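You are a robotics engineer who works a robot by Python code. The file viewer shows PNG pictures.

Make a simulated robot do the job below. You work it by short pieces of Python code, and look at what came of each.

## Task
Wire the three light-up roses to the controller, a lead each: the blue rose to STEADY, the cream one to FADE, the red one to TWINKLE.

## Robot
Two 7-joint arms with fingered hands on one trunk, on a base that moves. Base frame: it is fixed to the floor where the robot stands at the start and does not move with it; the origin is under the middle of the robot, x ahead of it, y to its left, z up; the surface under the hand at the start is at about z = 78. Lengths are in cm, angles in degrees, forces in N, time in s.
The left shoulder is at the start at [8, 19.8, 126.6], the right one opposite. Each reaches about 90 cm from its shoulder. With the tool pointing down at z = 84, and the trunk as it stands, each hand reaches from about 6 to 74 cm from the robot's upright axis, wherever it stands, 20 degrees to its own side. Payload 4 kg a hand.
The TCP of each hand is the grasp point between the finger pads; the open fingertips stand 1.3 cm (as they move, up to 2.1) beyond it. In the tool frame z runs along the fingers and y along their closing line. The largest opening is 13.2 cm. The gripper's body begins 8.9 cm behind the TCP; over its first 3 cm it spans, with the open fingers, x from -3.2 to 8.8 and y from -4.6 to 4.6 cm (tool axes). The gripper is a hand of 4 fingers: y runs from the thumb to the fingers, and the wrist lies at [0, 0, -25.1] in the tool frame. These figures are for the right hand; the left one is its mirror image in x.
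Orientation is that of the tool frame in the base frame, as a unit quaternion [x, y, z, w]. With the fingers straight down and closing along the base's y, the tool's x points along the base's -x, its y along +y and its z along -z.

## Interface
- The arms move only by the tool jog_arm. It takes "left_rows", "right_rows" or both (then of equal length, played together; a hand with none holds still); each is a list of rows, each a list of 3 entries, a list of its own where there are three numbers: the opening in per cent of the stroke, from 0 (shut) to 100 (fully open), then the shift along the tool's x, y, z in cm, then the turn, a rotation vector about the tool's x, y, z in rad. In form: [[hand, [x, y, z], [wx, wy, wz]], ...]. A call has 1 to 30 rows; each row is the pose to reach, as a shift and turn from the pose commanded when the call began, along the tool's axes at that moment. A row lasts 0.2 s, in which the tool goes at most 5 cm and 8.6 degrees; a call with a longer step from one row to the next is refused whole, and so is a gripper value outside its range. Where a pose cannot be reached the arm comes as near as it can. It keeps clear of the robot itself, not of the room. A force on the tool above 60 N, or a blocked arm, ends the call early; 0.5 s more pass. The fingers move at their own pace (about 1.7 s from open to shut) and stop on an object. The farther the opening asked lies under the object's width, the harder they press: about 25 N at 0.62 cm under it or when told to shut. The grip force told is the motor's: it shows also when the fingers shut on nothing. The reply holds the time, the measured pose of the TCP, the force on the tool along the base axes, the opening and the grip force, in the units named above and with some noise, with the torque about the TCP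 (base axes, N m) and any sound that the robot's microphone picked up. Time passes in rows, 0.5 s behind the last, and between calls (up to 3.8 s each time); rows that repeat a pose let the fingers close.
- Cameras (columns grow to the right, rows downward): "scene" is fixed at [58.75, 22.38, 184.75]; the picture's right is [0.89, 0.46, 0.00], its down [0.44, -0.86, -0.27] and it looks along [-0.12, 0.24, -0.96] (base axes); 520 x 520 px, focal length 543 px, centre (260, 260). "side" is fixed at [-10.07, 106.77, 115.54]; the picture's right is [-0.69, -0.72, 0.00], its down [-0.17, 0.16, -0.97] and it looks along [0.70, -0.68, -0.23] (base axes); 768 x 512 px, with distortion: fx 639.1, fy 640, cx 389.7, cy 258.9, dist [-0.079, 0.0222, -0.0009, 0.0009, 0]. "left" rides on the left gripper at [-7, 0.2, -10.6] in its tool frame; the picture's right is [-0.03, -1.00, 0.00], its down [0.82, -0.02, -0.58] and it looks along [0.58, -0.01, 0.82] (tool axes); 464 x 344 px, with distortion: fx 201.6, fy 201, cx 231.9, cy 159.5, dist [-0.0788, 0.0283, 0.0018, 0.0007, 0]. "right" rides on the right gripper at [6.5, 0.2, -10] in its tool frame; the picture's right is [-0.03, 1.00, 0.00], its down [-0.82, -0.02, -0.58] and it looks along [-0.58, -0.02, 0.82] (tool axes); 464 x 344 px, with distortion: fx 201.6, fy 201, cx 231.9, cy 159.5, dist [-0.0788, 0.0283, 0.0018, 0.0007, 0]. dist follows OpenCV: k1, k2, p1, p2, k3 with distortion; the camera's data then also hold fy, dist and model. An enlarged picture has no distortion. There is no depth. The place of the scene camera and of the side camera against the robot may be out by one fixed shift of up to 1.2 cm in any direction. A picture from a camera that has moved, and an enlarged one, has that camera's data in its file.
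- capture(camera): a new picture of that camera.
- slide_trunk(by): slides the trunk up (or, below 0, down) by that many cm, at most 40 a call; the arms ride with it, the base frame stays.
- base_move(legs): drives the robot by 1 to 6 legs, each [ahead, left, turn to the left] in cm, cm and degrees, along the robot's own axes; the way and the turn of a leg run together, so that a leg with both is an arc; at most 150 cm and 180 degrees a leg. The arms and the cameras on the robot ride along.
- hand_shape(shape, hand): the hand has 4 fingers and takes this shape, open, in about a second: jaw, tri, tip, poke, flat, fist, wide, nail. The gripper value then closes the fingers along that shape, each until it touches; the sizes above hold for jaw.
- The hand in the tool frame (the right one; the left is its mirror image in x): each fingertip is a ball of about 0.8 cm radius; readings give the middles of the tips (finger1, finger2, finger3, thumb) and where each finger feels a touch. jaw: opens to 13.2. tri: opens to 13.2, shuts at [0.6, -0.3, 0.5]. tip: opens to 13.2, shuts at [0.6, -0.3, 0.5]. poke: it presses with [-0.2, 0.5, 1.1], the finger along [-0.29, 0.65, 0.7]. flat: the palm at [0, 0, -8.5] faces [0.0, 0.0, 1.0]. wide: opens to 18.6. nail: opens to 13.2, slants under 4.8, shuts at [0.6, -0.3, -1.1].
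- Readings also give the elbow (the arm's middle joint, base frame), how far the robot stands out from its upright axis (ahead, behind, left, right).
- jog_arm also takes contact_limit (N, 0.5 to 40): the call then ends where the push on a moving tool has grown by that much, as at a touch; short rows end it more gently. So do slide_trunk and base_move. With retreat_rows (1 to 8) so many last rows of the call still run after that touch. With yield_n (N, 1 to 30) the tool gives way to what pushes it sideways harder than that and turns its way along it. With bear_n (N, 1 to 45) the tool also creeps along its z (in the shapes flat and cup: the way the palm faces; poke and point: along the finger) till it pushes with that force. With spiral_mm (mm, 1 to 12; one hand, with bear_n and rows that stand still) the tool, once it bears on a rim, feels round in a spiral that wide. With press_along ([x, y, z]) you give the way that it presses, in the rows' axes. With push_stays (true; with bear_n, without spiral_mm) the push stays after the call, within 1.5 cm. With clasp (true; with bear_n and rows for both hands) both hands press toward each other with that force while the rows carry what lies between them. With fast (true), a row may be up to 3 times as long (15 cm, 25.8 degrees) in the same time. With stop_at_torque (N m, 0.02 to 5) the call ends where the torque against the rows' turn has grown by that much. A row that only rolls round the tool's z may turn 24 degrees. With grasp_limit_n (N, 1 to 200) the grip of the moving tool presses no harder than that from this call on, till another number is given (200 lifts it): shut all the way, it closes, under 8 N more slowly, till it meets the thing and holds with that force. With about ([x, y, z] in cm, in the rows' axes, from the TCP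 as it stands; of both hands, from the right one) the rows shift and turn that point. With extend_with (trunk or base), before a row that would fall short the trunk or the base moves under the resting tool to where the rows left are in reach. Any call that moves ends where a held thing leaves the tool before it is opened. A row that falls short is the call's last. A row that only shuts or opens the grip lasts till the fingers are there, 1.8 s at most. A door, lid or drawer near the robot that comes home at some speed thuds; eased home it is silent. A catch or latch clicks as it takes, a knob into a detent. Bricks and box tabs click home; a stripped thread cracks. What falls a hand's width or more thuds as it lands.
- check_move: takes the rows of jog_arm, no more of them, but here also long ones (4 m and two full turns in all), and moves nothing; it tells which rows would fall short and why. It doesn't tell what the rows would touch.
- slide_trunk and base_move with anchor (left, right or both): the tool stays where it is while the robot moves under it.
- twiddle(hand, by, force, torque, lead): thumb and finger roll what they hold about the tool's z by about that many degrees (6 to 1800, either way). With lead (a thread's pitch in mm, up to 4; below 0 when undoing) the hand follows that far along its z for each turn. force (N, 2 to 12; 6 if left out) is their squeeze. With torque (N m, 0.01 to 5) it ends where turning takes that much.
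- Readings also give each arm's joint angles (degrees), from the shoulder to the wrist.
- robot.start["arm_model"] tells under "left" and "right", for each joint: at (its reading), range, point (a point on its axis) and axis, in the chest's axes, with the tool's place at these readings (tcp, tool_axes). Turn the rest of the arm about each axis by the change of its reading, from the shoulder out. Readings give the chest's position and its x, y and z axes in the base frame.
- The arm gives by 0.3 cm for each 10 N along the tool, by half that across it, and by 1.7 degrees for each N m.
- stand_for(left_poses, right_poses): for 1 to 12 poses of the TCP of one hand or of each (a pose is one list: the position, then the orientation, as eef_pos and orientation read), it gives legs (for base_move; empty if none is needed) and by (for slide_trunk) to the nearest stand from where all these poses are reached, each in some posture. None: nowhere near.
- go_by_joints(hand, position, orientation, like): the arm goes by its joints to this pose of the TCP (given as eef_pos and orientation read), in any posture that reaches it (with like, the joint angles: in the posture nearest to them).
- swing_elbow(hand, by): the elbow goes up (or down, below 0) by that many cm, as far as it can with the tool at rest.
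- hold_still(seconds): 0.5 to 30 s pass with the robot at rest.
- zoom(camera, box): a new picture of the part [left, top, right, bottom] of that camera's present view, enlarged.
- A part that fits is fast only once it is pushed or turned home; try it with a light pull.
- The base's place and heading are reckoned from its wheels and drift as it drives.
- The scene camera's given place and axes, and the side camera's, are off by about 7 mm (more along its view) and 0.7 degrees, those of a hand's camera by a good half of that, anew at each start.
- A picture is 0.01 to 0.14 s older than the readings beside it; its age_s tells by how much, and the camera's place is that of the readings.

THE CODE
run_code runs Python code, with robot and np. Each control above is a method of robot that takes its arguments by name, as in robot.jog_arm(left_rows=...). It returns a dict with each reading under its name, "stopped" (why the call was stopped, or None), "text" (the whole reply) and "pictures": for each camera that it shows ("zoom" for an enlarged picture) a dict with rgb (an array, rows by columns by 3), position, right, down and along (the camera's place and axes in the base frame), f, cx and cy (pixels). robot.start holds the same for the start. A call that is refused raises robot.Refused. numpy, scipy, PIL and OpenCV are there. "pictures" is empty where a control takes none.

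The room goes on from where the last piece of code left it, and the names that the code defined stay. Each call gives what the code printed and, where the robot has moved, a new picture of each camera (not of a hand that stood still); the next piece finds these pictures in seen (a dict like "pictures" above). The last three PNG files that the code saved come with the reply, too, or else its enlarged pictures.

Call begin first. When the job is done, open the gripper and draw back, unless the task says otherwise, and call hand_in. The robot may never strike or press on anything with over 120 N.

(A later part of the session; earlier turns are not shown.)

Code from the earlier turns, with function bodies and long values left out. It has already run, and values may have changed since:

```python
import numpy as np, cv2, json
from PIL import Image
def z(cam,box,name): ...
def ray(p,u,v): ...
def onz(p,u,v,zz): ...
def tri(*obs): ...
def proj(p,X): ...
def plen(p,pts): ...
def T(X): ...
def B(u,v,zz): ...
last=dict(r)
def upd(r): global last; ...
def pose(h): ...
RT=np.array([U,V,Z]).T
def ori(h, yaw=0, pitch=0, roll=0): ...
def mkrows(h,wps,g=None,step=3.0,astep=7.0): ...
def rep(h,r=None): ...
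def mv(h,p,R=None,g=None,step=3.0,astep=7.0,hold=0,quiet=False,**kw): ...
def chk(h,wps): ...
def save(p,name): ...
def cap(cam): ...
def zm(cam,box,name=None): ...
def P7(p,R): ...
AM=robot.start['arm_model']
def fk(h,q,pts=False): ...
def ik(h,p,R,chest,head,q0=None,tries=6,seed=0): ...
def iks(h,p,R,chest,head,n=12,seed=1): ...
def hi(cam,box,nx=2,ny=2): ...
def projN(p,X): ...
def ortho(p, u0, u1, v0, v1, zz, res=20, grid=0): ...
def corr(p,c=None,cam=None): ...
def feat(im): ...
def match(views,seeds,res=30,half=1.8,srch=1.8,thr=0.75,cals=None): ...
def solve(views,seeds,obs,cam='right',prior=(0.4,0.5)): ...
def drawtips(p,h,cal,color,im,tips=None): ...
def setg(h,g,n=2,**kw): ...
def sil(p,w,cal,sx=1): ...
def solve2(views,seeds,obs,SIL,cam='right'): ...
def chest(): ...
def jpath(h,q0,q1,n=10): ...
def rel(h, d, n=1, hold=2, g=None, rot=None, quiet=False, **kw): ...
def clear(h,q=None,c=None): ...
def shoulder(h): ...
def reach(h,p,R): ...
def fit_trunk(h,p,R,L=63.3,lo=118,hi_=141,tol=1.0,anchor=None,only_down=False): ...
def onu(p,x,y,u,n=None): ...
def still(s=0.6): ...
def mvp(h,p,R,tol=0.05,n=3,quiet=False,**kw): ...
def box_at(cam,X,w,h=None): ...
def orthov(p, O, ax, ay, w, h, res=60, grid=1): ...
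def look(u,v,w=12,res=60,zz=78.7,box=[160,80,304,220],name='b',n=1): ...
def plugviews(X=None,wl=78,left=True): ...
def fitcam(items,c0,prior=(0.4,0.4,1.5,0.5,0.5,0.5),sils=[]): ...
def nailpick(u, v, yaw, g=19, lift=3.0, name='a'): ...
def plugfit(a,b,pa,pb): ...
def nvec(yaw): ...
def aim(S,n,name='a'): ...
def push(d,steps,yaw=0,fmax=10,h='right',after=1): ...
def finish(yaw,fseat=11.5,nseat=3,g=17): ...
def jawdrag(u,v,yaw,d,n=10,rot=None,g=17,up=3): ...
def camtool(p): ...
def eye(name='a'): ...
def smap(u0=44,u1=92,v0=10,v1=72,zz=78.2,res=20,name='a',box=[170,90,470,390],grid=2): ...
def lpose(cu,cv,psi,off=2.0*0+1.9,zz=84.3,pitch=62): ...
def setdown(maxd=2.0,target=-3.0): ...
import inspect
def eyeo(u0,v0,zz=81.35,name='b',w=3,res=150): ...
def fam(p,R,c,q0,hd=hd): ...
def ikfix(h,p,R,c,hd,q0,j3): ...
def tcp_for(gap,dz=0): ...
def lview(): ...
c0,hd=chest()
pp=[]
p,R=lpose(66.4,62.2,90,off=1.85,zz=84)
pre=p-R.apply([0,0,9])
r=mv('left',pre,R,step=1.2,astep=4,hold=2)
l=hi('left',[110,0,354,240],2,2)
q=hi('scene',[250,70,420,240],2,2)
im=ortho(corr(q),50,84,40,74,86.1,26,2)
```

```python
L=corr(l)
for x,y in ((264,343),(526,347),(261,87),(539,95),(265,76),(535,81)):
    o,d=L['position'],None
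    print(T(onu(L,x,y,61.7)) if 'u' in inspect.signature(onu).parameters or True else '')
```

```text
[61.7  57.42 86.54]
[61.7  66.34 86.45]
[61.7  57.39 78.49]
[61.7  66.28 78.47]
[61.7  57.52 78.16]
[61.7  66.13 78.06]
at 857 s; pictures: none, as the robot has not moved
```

```python
p,R=lpose(66.15,61.87,89.5,off=1.85,zz=84.1)
r=mv('left',p-R.apply([0,0,3]),R,step=1.0,hold=0,contact_limit=4)
r=mvp('left',p,R,step=0.6,n=2,contact_limit=4)
r=setg('left',72,3); rep('left',r)
save(hi('left',[60,0,404,240],2,1),'a')
save(zm('side',[130,330,370,500]),'b')
save(zm('scene',[260,80,380,200]),'c')
```

```text
left T [61.66 61.92 85.71] z [ 0.88  0.   -0.47] x [ 0.47 -0.    0.88] F [-0.03 -0.1   0.3 ] w 13.22 g 0.0 J [-19.9, -11.4, 15.1, 106.9, -6.4, -61.6, -48.9] stop None
  > stops so far: 2
left T [64.07 61.56 84.03] z [ 0.88 -0.01 -0.47] x [ 0.47 -0.01  0.88] F [-0.41  0.02  0.3 ] w 13.22 g 0.1 J [-18.6, -7.2, 13.6, 101.1, -6.7, -57.4, -50.8] stop None
  > left_mean force: [-0.51, 0.15, -0.04]
  > stops so far: 2
left T [64.21 61.86 84.14] z [ 0.88 -0.   -0.47] x [ 0.47 -0.    0.88] F [0.02 3.54 0.4 ] w 8.8 g 1.8 J [-18.5, -7.2, 13.6, 101.1, -6.7, -57.3, -50.8] stop None
  > left_mean force: [-0.26, 1.35, 0.02]
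  > left_touch: [[-1.85, 4.25, 0.62], -, [1.87, -4.87, 0.43], [-1.89, -4.81, 0.43]]
  > stops so far: 2
at 865 s; pictures: scene, left, side, a.png, b.png, c.png
```

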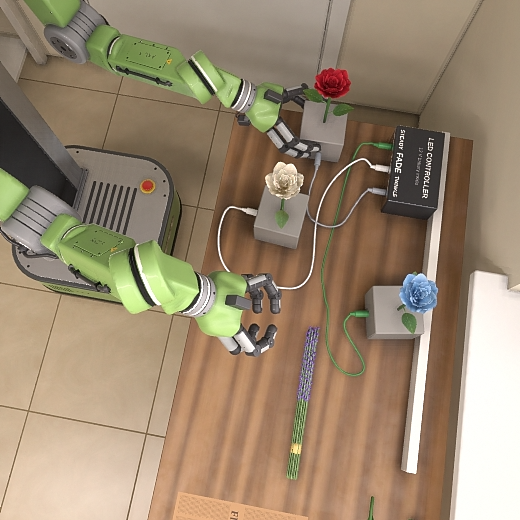

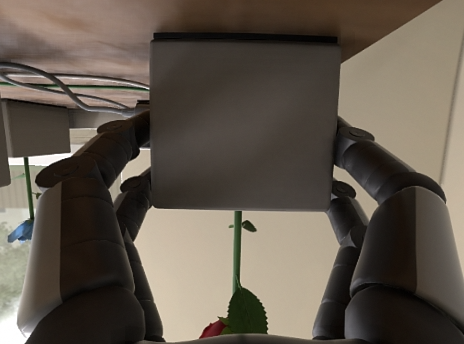

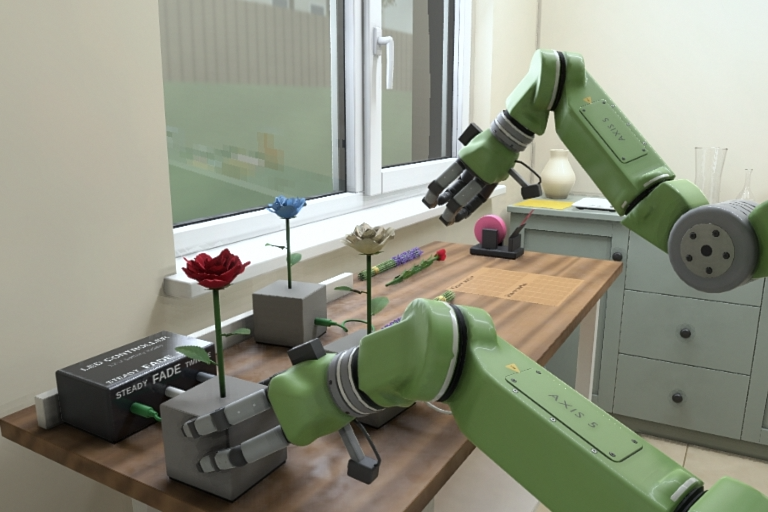

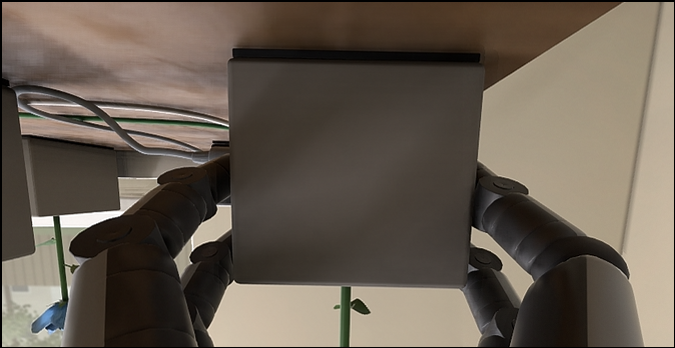

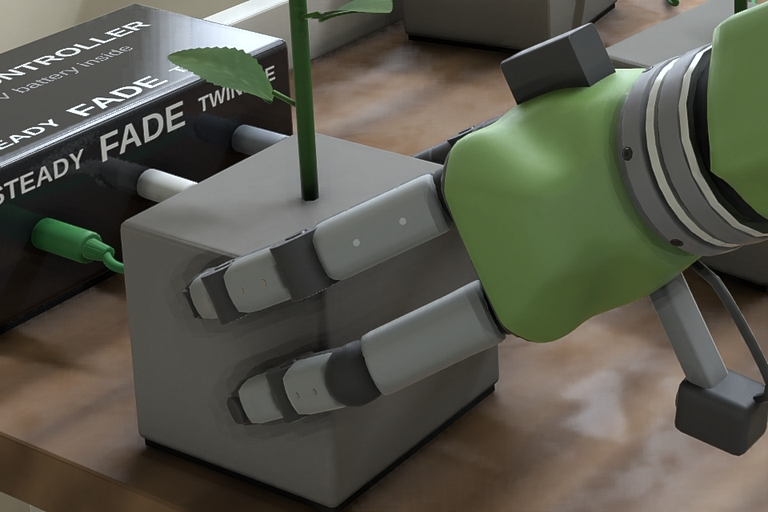

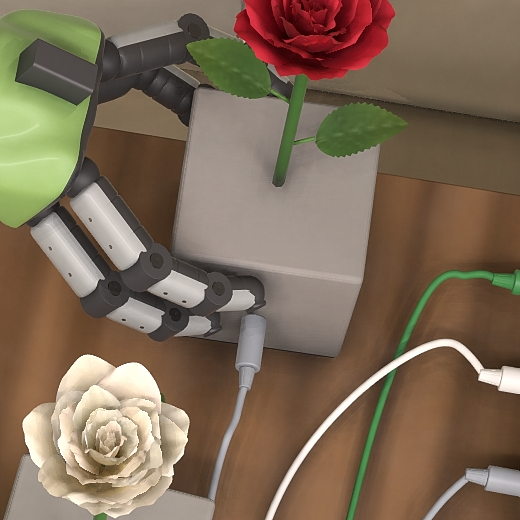

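```python
r=rel('left',[0,0.25,0],2,2,quiet=True)
r=setg('left',55,5); rep('left',r)
for i in range(6):
    r=rel('left',[0,0,0.2],1,3,quiet=True); F=T(r['left_mean force']); print(T(pose('left')[0]),F,r['left_ft_torque'],r['left_gripper_force'],r['stopped'])
    if F[2]<-13.5: break
save(hi('left',[120,0,360,120],1,1),'a')
save(zm('side',[130,330,370,510]),'b')
```

```text
left T [64.27 62.09 83.92] z [ 0.88 -0.01 -0.47] x [ 0.47 -0.    0.88] F [0.01 1.77 0.  ] w 8.25 g 25.6 J [-18.0, -7.4, 13.6, 101.1, -6.2, -56.9, -51.5] stop None
  > left_mean force: [-0.29, 1.3, -0.08]
  > left_touch: [[-1.79, 4.54, 0.52], [1.79, 4.38, 0.51], [1.78, -4.59, 0.49], [-1.81, -4.47, 0.48]]
  > stops so far: 2
[64.27 62.07 83.93] [ 0.1   3.82 -3.02] [-0.01, -0.03, -0.03] 25.5 None
[64.15 62.07 84.04] [-0.46  1.83 -8.91] [-0.02, 0.04, 0.01] 25.2 None
[64.38 62.   84.2 ] [ -0.42   0.21 -13.8 ] [-0.09, 0.26, 0.04] 25.4 None
at 871 s; pictures: scene, left, side, a.png, b.png
```

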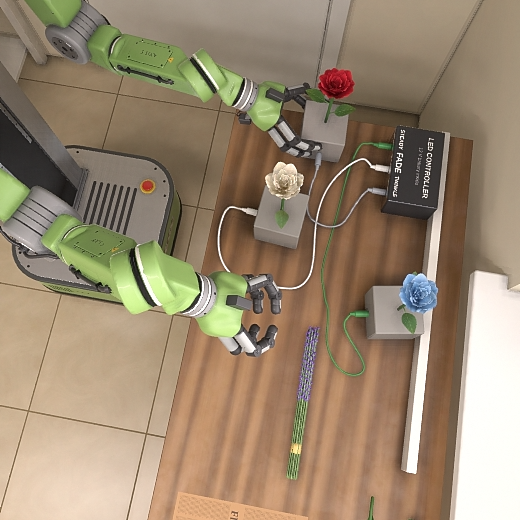

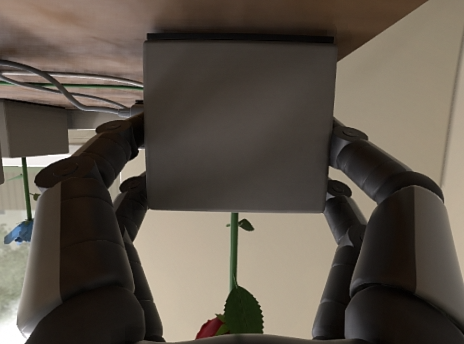

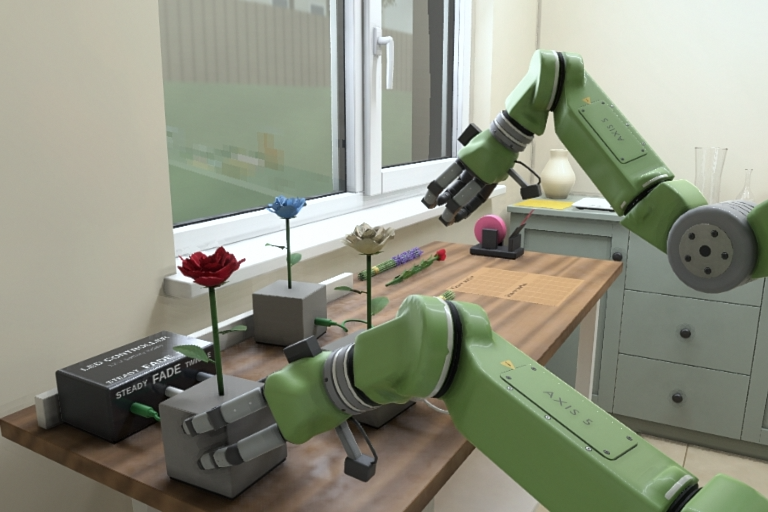

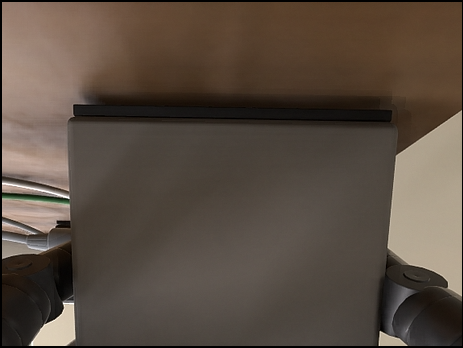

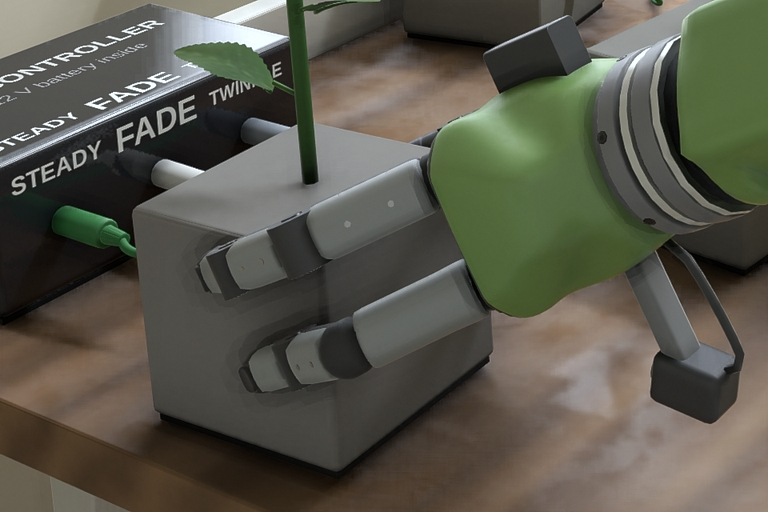

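```python
def cubemove(du,dv,dpsi,dz=0,n=None,lim=6):
    P,Rm=pose('left'); f=T(Rm.apply([0,0,1]))[:2]; f=f/np.linalg.norm(f)
    a=np.radians(dpsi); f2=np.array([np.cos(a)*f[0]-np.sin(a)*f[1],np.sin(a)*f[0]+np.cos(a)*f[1]])
    d=np.array([du,dv])+1.85*(f-f2)
    n=n or int(max(abs(dpsi)/2.0,np.hypot(du,dv)/0.3,2))
    r=rel('left',[d[0],d[1],dz],n,3,rot=[0,0,dpsi],contact_limit=lim)
    P,Rm=pose('left'); f=T(Rm.apply([0,0,1]))[:2]; f=f/np.linalg.norm(f)
    print('cube centre',T(P)[:2]+1.85*f,'psi',np.degrees(np.arctan2(f[1],f[0]))+90,'F',T(r.get('left_mean force',r['left_wrist_force'])),r['left_ft_torque'])
    return r
def top(name='b',zz=78.3):
    q=hi('scene',[255,85,415,255],2,2); im=ortho(corr(q),52,84,38,70,zz,27,2); Image.fromarray(im).save(name+'.png'); return q
r=cubemove(0,-0.8,-35,0.1)
if not r['stopped']: r=cubemove(0.3,-1.2,-30,0)
top('b'); save(zm('side',[100,320,370,510]),'a')
```

```text
left T [64.77 62.19 84.44] z [ 0.72 -0.51 -0.48] x [ 0.39 -0.28  0.88] F [  1.97  -0.38 -13.4 ] w 8.2 g 24.7 J [3.9, -2.6, 13.8, 96.4, 58.7, -69.3, -115.1] stop None
  > left_mean force: [0.76, 0.55, -12.85]
  > left_touch: [[-1.78, 4.45, 0.44], [1.92, 4.44, 0.46], [1.76, -4.52, 0.53], [-1.89, -4.48, 0.53]]
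  > stops so far: 2
cube centre [66.28 61.12] psi 54.74719186231499 F [  0.89   0.31 -12.85] [0.0, 0.13, 0.1]
left T [65.69 61.64 84.43] z [ 0.37 -0.8  -0.47] x [ 0.2  -0.43  0.88] F [  1.74  -0.11 -12.1 ] w 8.22 g 25.2 J [11.4, 17.3, 10.4, 73.7, 90.2, -100.2, -132.6] stop None
  > left_mean force: [1.25, 0.37, -12.98]
  > left_touch: [[-1.8, 4.57, 0.52], [1.73, 4.4, 0.48], [1.83, -4.57, 0.53], [-1.82, -4.45, 0.42]]
  > stops so far: 2
cube centre [66.47 59.96] psi 24.838637190925752 F [  1.3   -0.   -12.98] [0.07, 0.1, 0.08]
at 879 s; pictures: scene, left, side, b.png, a.png
```

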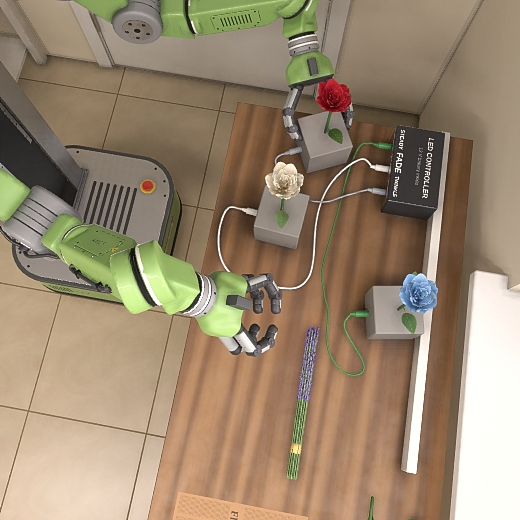

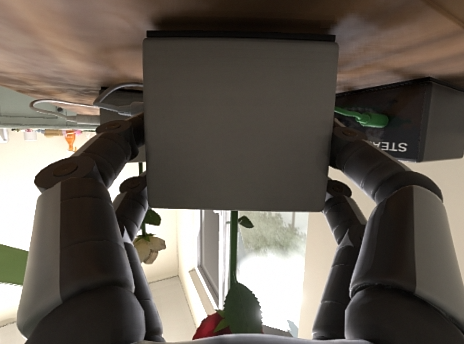

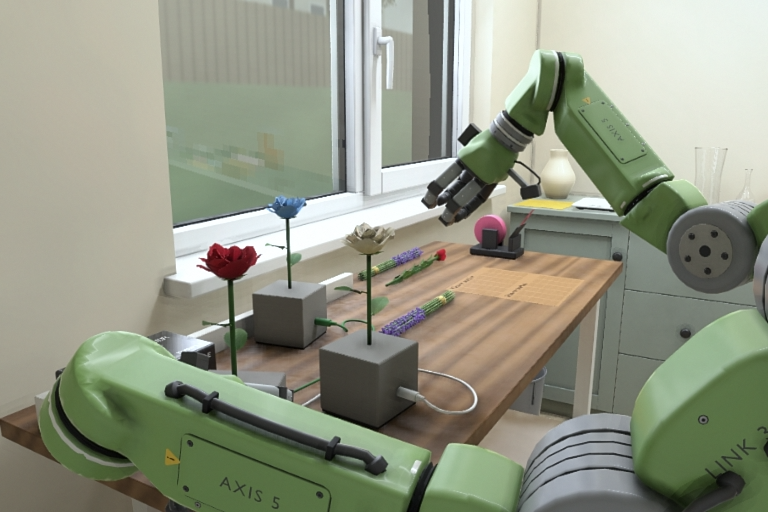

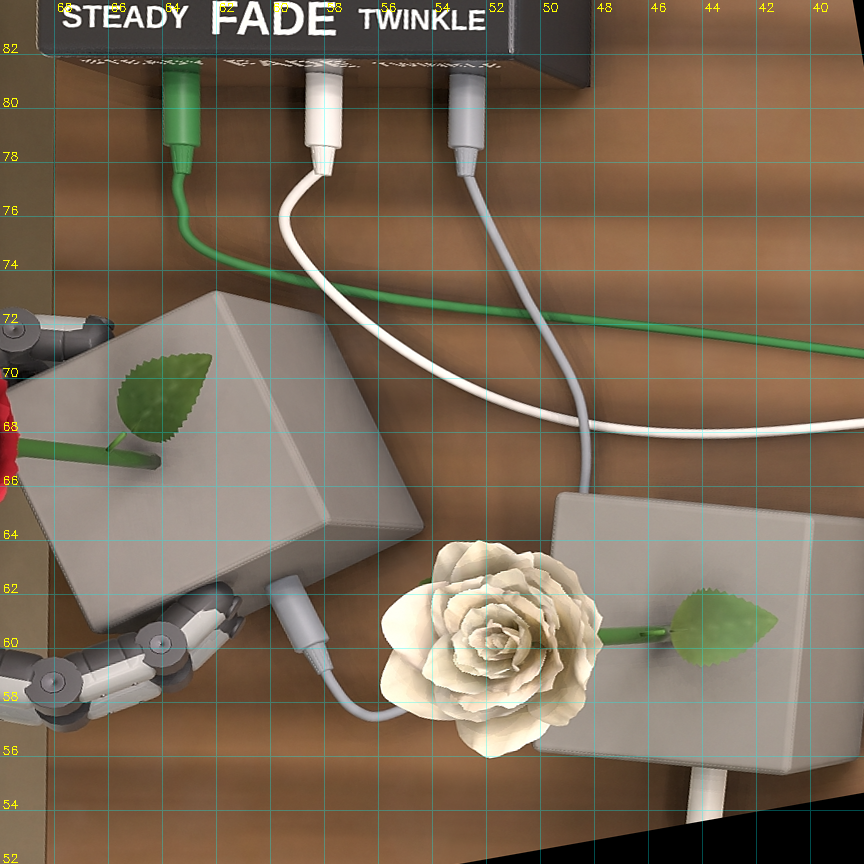

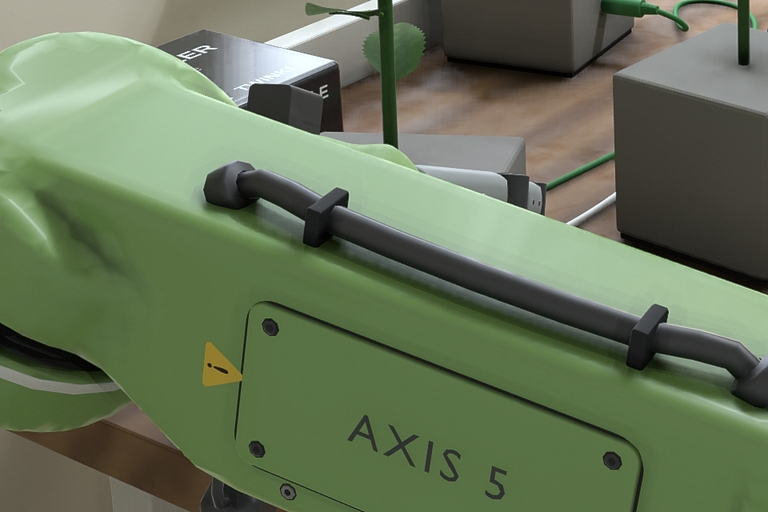

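```python
r=rel('left',[0,0,-0.25],2,3)
r=cubemove(1.5,-3.6,-9,0,lim=12)
top('b'); save(hi('left',[60,0,404,160],2,1),'a')
```

```text
left T [65.66 61.79 84.31] z [ 0.37 -0.8  -0.47] x [ 0.2  -0.42  0.88] F [  0.94   0.34 -10.2 ] w 8.22 g 25.0 J [11.6, 17.4, 10.2, 73.4, 90.6, -100.1, -133.1] stop None
  > left_mean force: [1.26, 0.55, -10.21]
  > left_touch: [[-1.79, 4.57, 0.52], [1.78, 4.4, 0.46], [1.77, -4.6, 0.5], [-1.8, -4.49, 0.55]]
  > stops so far: 2
left T [67.3  58.37 84.34] z [ 0.23 -0.85 -0.48] x [ 0.13 -0.46  0.88] F [-1.64  4.98 -6.1 ] w 8.22 g 24.9 J [8.0, 29.0, 6.6, 60.3, 93.2, -103.4, -138.8] stop None
  > left_mean force: [-2.75, 4.3, -5.43]
  > left_touch: [[-1.85, 4.5, 0.51], [1.79, 4.38, 0.47], [1.86, -4.57, 0.45], [-1.96, -4.55, 0.56]]
  > stops so far: 2
cube centre [67.79 56.59] psi 15.349038937320358 F [-1.4   4.91 -5.43] [-0.01, 0.06, -0.05]
at 884 s; pictures: scene, left, side, b.png, a.png
```

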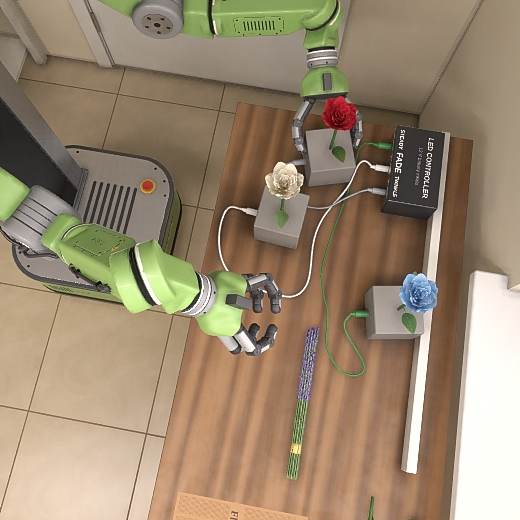

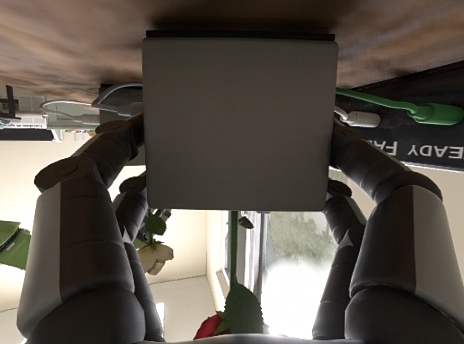

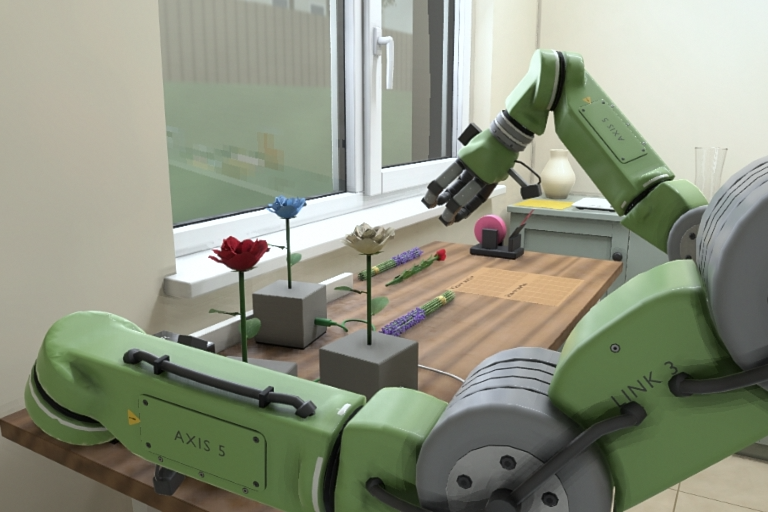

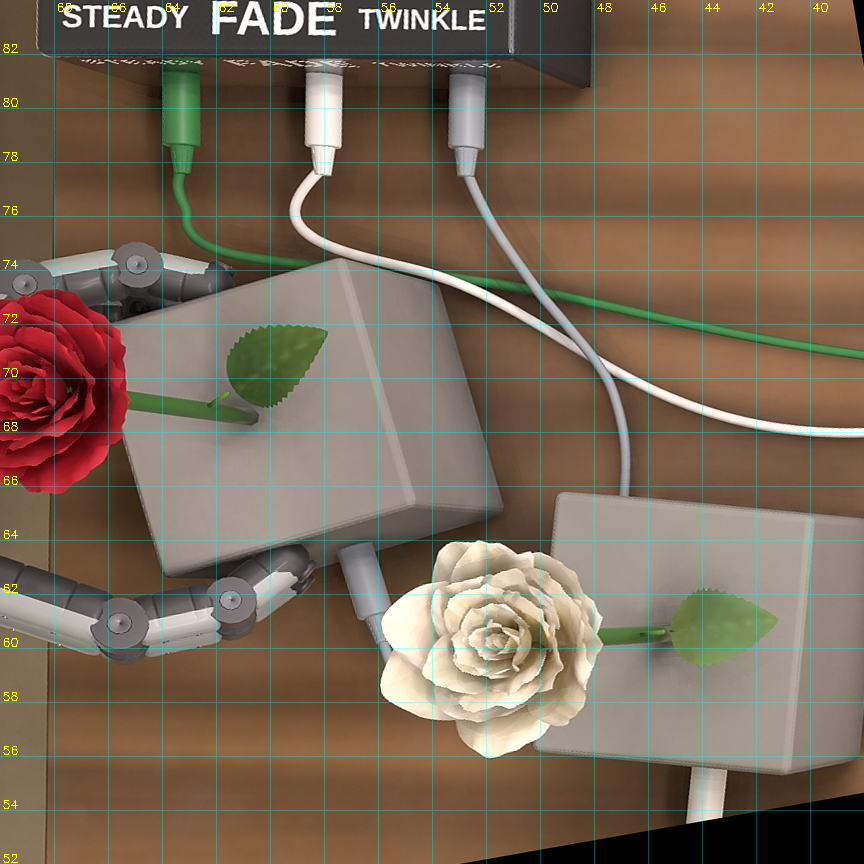

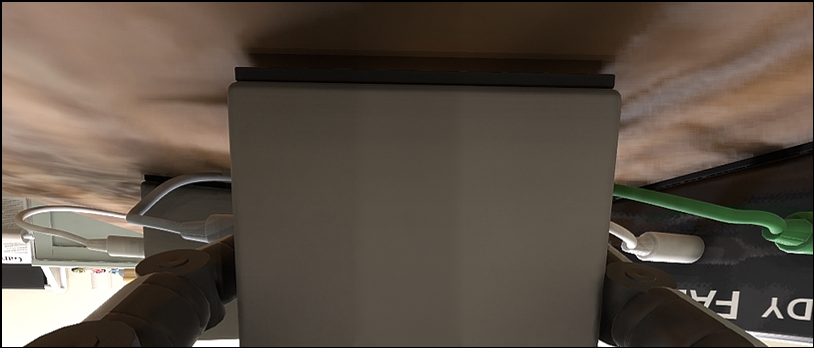

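```python
f=np.array([0.26,-0.965,0]); ax=np.array([f[1],-f[0],0])
r=rel('left',-0.35*f+np.array([0,0,-0.15]),4,3,rot=ax*3.0)
r=cubemove(1.1,-2.2,-4,0,lim=14)
top('b'); save(hi('left',[60,0,404,160],2,1),'a')
```

```text
left T [67.35 58.56 84.12] z [ 0.24 -0.87 -0.43] x [ 0.11 -0.42  0.9 ] F [ 3.33  0.67 -7.1 ] w 8.22 g 24.8 J [8.9, 28.9, 5.7, 59.4, 95.9, -102.8, -141.5] stop None
  > left_mean force: [3.37, 1.48, -7.56]
  > left_touch: [[-1.76, 4.58, 0.51], [1.78, 4.45, 0.55], [1.78, -4.56, 0.48], [-1.84, -4.54, 0.56]]
  > stops so far: 2
left T [68.46 56.39 84.12] z [ 0.19 -0.88 -0.43] x [ 0.09 -0.42  0.9 ] F [-2.33  4.77 -5.9 ] w 8.22 g 25.2 J [6.7, 35.7, 2.9, 51.6, 96.2, -102.3, -145.8] stop None
  > left_mean force: [-3.85, 3.65, -5.67]
  > left_touch: [[-1.89, 4.45, 0.52], [1.77, 4.52, 0.42], [1.87, -4.45, 0.49], [-1.94, -4.49, 0.5]]
  > stops so far: 2
cube centre [68.84 54.58] psi 11.909109111762135 F [-2.64  4.6  -5.67] [0.05, 0.09, -0.07]
at 889 s; pictures: scene, left, side, b.png, a.png
```

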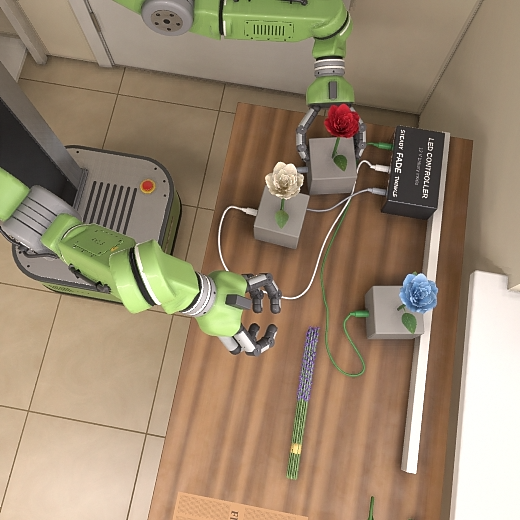

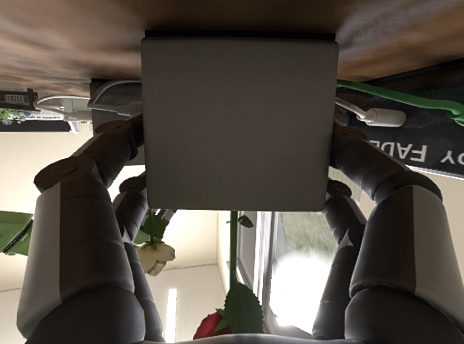

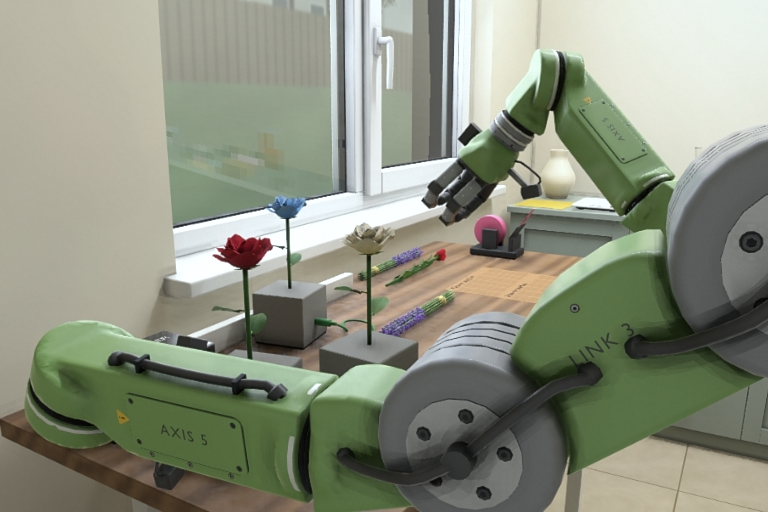

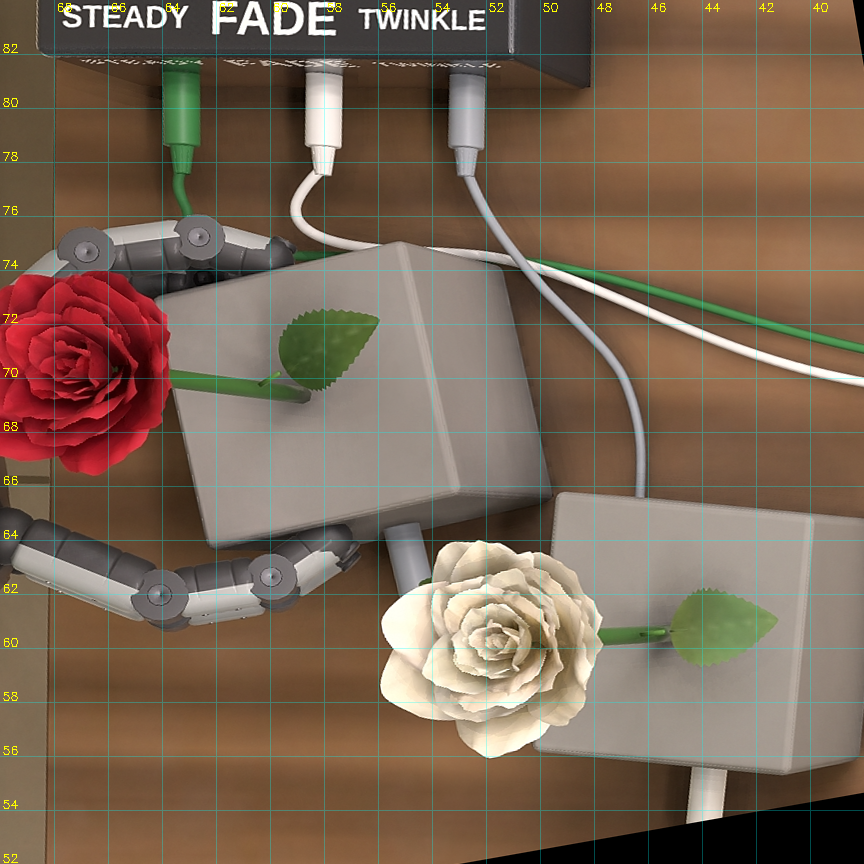

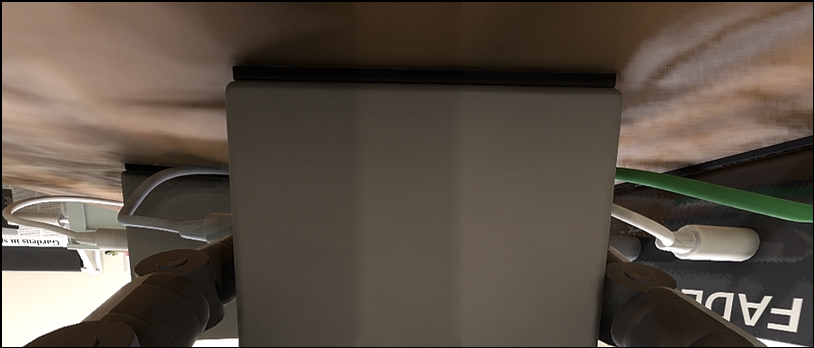

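```python
r=cubemove(1.25,-1.85,-4.5,0,lim=8)
top('b'); save(hi('left',[60,0,404,160],2,1),'a')
```

```text
left T [69.87 54.7  84.12] z [ 0.11 -0.9  -0.43] x [ 0.05 -0.43  0.9 ] F [-1.17  4.11 -5.8 ] w 8.22 g 24.8 J [4.9, 48.7, -3.1, 36.6, 96.5, -101.3, -154.9] stop None
  > left_mean force: [-2.84, 3.91, -5.38]
  > left_touch: [[-1.85, 4.49, 0.43], [1.8, 4.57, 0.51], [1.72, -4.5, 0.52], [-1.73, -4.49, 0.57]]
  > stops so far: 2
cube centre [70.09 52.86] psi 6.984287571480763 F [-1.6   4.56 -5.38] [0.05, 0.11, 0.0]
at 891 s; pictures: scene, left, side, b.png, a.png
```

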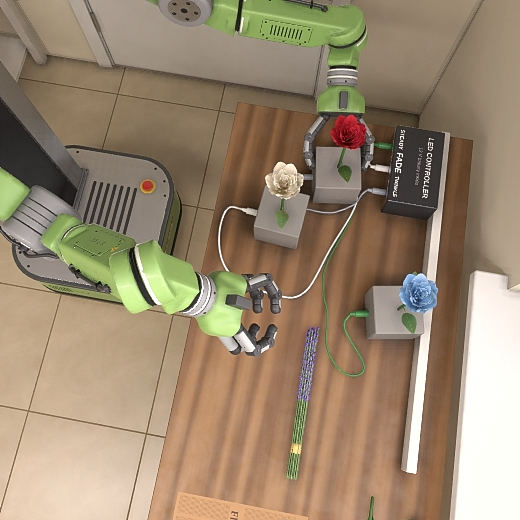

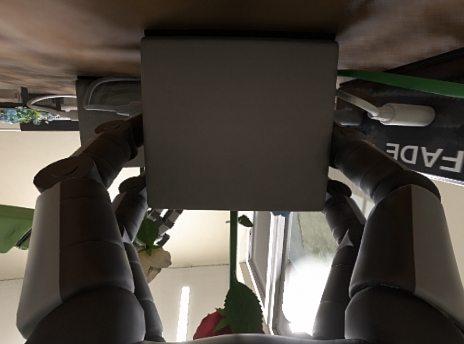

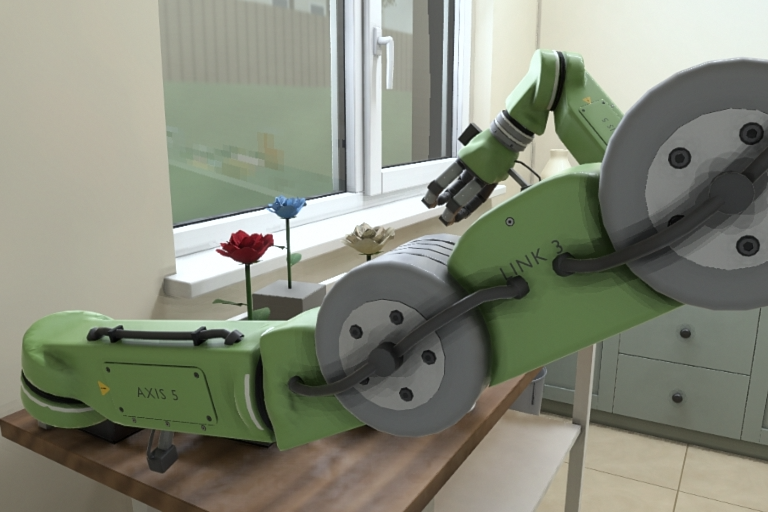

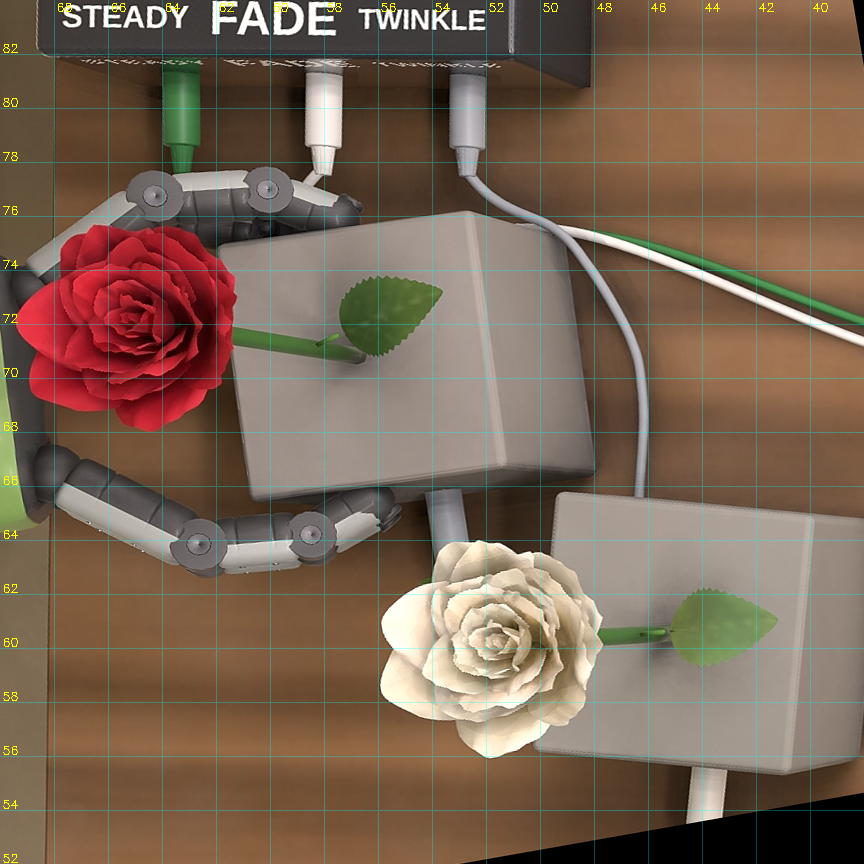

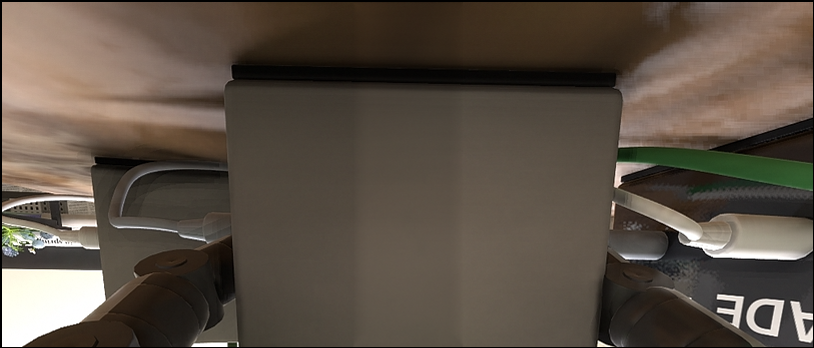

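```python
r=rel('left',[-0.05,0.14,0],1,3)
setdown(maxd=0.5,target=-2.5)
r=setg('left',72,3); r=setg('left',79,3); rep('left',r)
P,Rm=pose('left'); zt=T(Rm.apply([0,0,1]))
save(hi('left',[60,0,404,220],2,1),'a')
r=rel('left',-zt*3+np.array([0,0,0.8]),8,1,contact_limit=3)
if not r['stopped']: r=rel('left',-zt*6+np.array([0,0,1.0]),8,2,contact_limit=3)
top('b');
```

```text
left T [69.86 54.71 84.12] z [ 0.11 -0.9  -0.43] x [ 0.05 -0.43  0.9 ] F [-0.82  3.17 -5.9 ] w 8.22 g 24.4 J [4.9, 48.6, -3.1, 36.6, 96.5, -101.3, -154.9] stop None
  > left_mean force: [-1.85, 2.23, -5.55]
  > left_touch: [[-1.87, 4.47, 0.46], [1.75, 4.54, 0.59], [1.74, -4.53, 0.5], [-1.82, -4.53, 0.58]]
  > stops so far: 2
[69.86 54.71 84.09] [-0.4   0.52  0.8 ] [0.02, 0.12, -0.02]
left T [69.87 54.48 84.12] z [ 0.11 -0.9  -0.43] x [ 0.05 -0.42  0.9 ] F [-0.76  0.96  0.1 ] w 10.44 g 0.1 J [4.9, 48.8, -3.4, 36.3, 96.6, -101.1, -155.4] stop None
  > left_mean force: [-0.27, 0.05, -0.09]
  > stops so far: 2
left T [69.33 57.28 86.29] z [ 0.11 -0.9  -0.43] x [ 0.05 -0.42  0.9 ] F [-0.34 -0.42 -0.1 ] w 10.44 g 0.1 J [7.6, 44.6, 0.9, 42.2, 99.2, -107.9, -148.1] stop None
  > stops so far: 2
left T [68.76 62.62 89.94] z [ 0.11 -0.9  -0.43] x [ 0.05 -0.42  0.9 ] F [-0.42  0.34 -0.1 ] w 10.44 g 0.1 J [13.1, 42.3, 5.8, 45.8, 105.3, -119.0, -138.9] stop None
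  > left_mean force: [0.39, 0.19, 0.53]
  > stops so far: 2
at 902 s; pictures: scene, left, side, a.png, b.png
```

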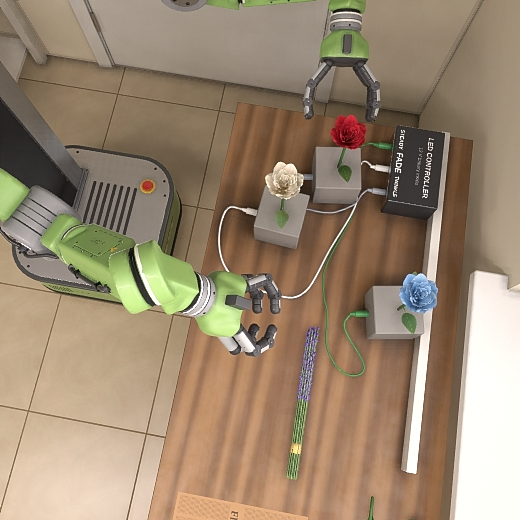

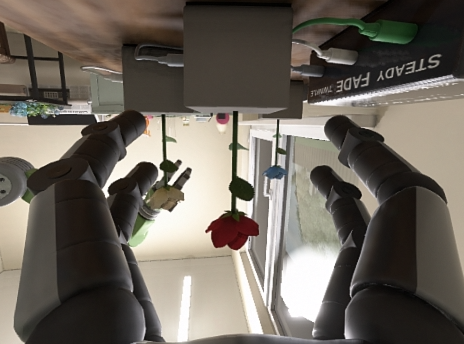

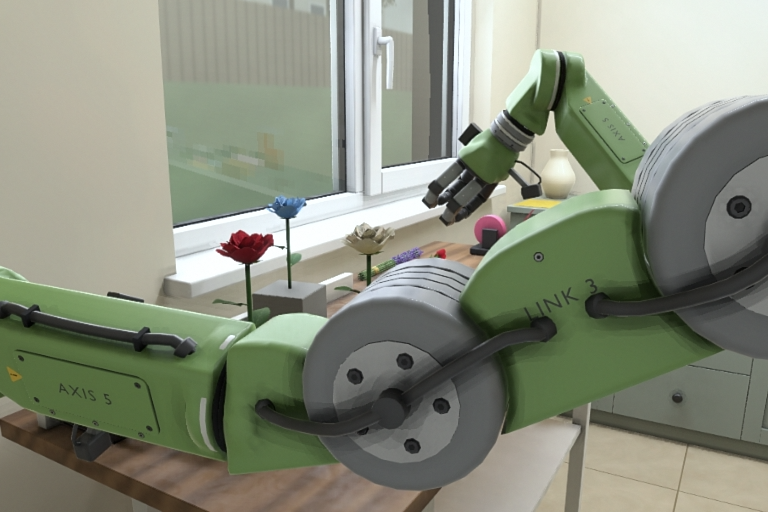

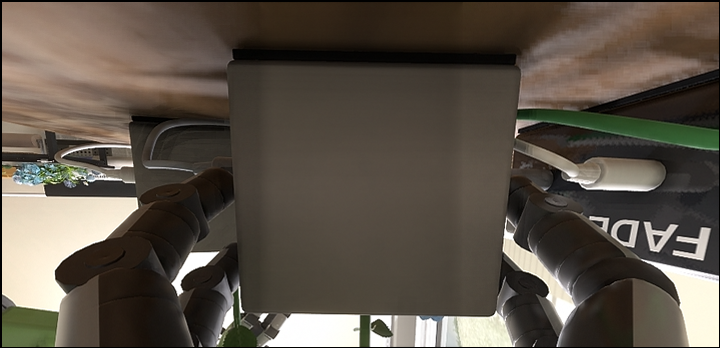

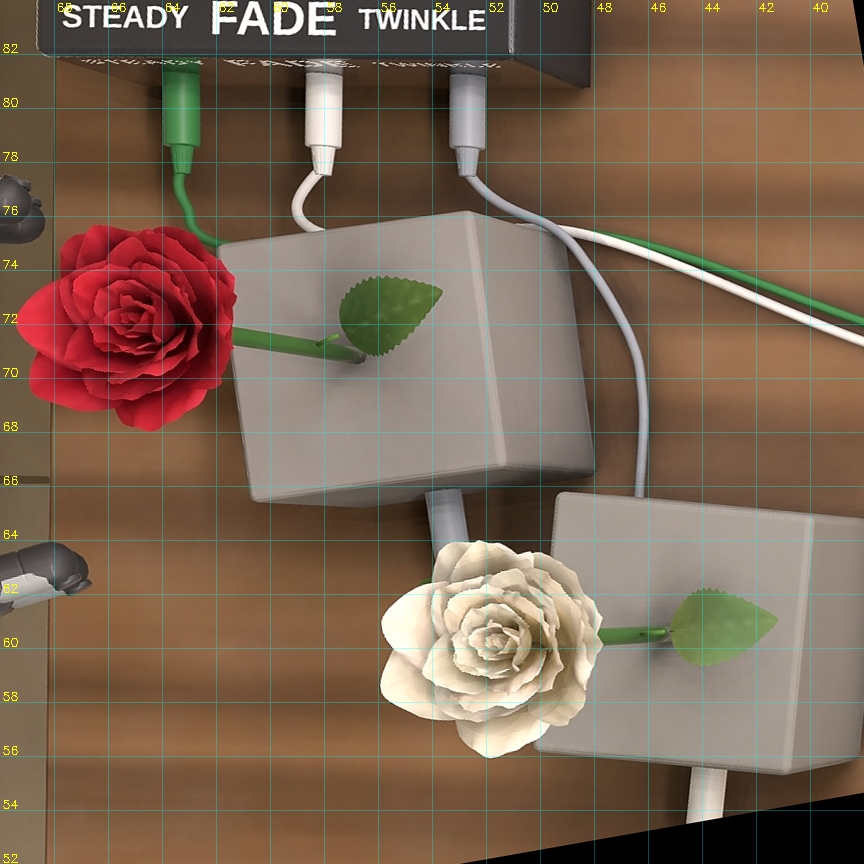

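```python
ims=[]
r=mv('left',B(62,69,95),ori('left',-90,55),step=1.2,astep=3,hold=2); still(0.5)
def crop(cam,X,w):
    im=zm(cam,box_at(cam,X,w))['rgb']; H,W=im.shape[:2]; s=min(H,W); im=im[(H-s)//2:(H+s)//2,(W-s)//2:(W+s)//2]; return cv2.resize(im,(400,400),interpolation=cv2.INTER_CUBIC)
ims.append(crop('left',B(64.8,52.1,81.4),60))
ims.append(crop('scene',B(55.3,42.6,81.4),44))
ims.append(crop('scene',B(79.3,26,81.4),44))
for v in (51.4,56.7,62): ims.append(crop('scene',B(79.8,v,81.4),44))
Image.fromarray(np.vstack([np.hstack(ims[:3]),np.hstack(ims[3:])])).save('a.png')
save(hi('left',[150,0,420,150],2,1),'b')
```

```text
left T [62.07 69.07 95.  ] z [ 0.   -0.82 -0.58] x [ 0.   -0.58  0.82] F [0.4 0.3 0.3] w 10.44 g 0.0 J [18.5, 29.7, 26.8, 53.7, 125.9, -155.1, -106.5] stop None
  > left_mean force: [-0.04, 0.32, -0.1]
  > stops so far: 2
at 905 s; pictures: scene, left, side, a.png, b.png
```

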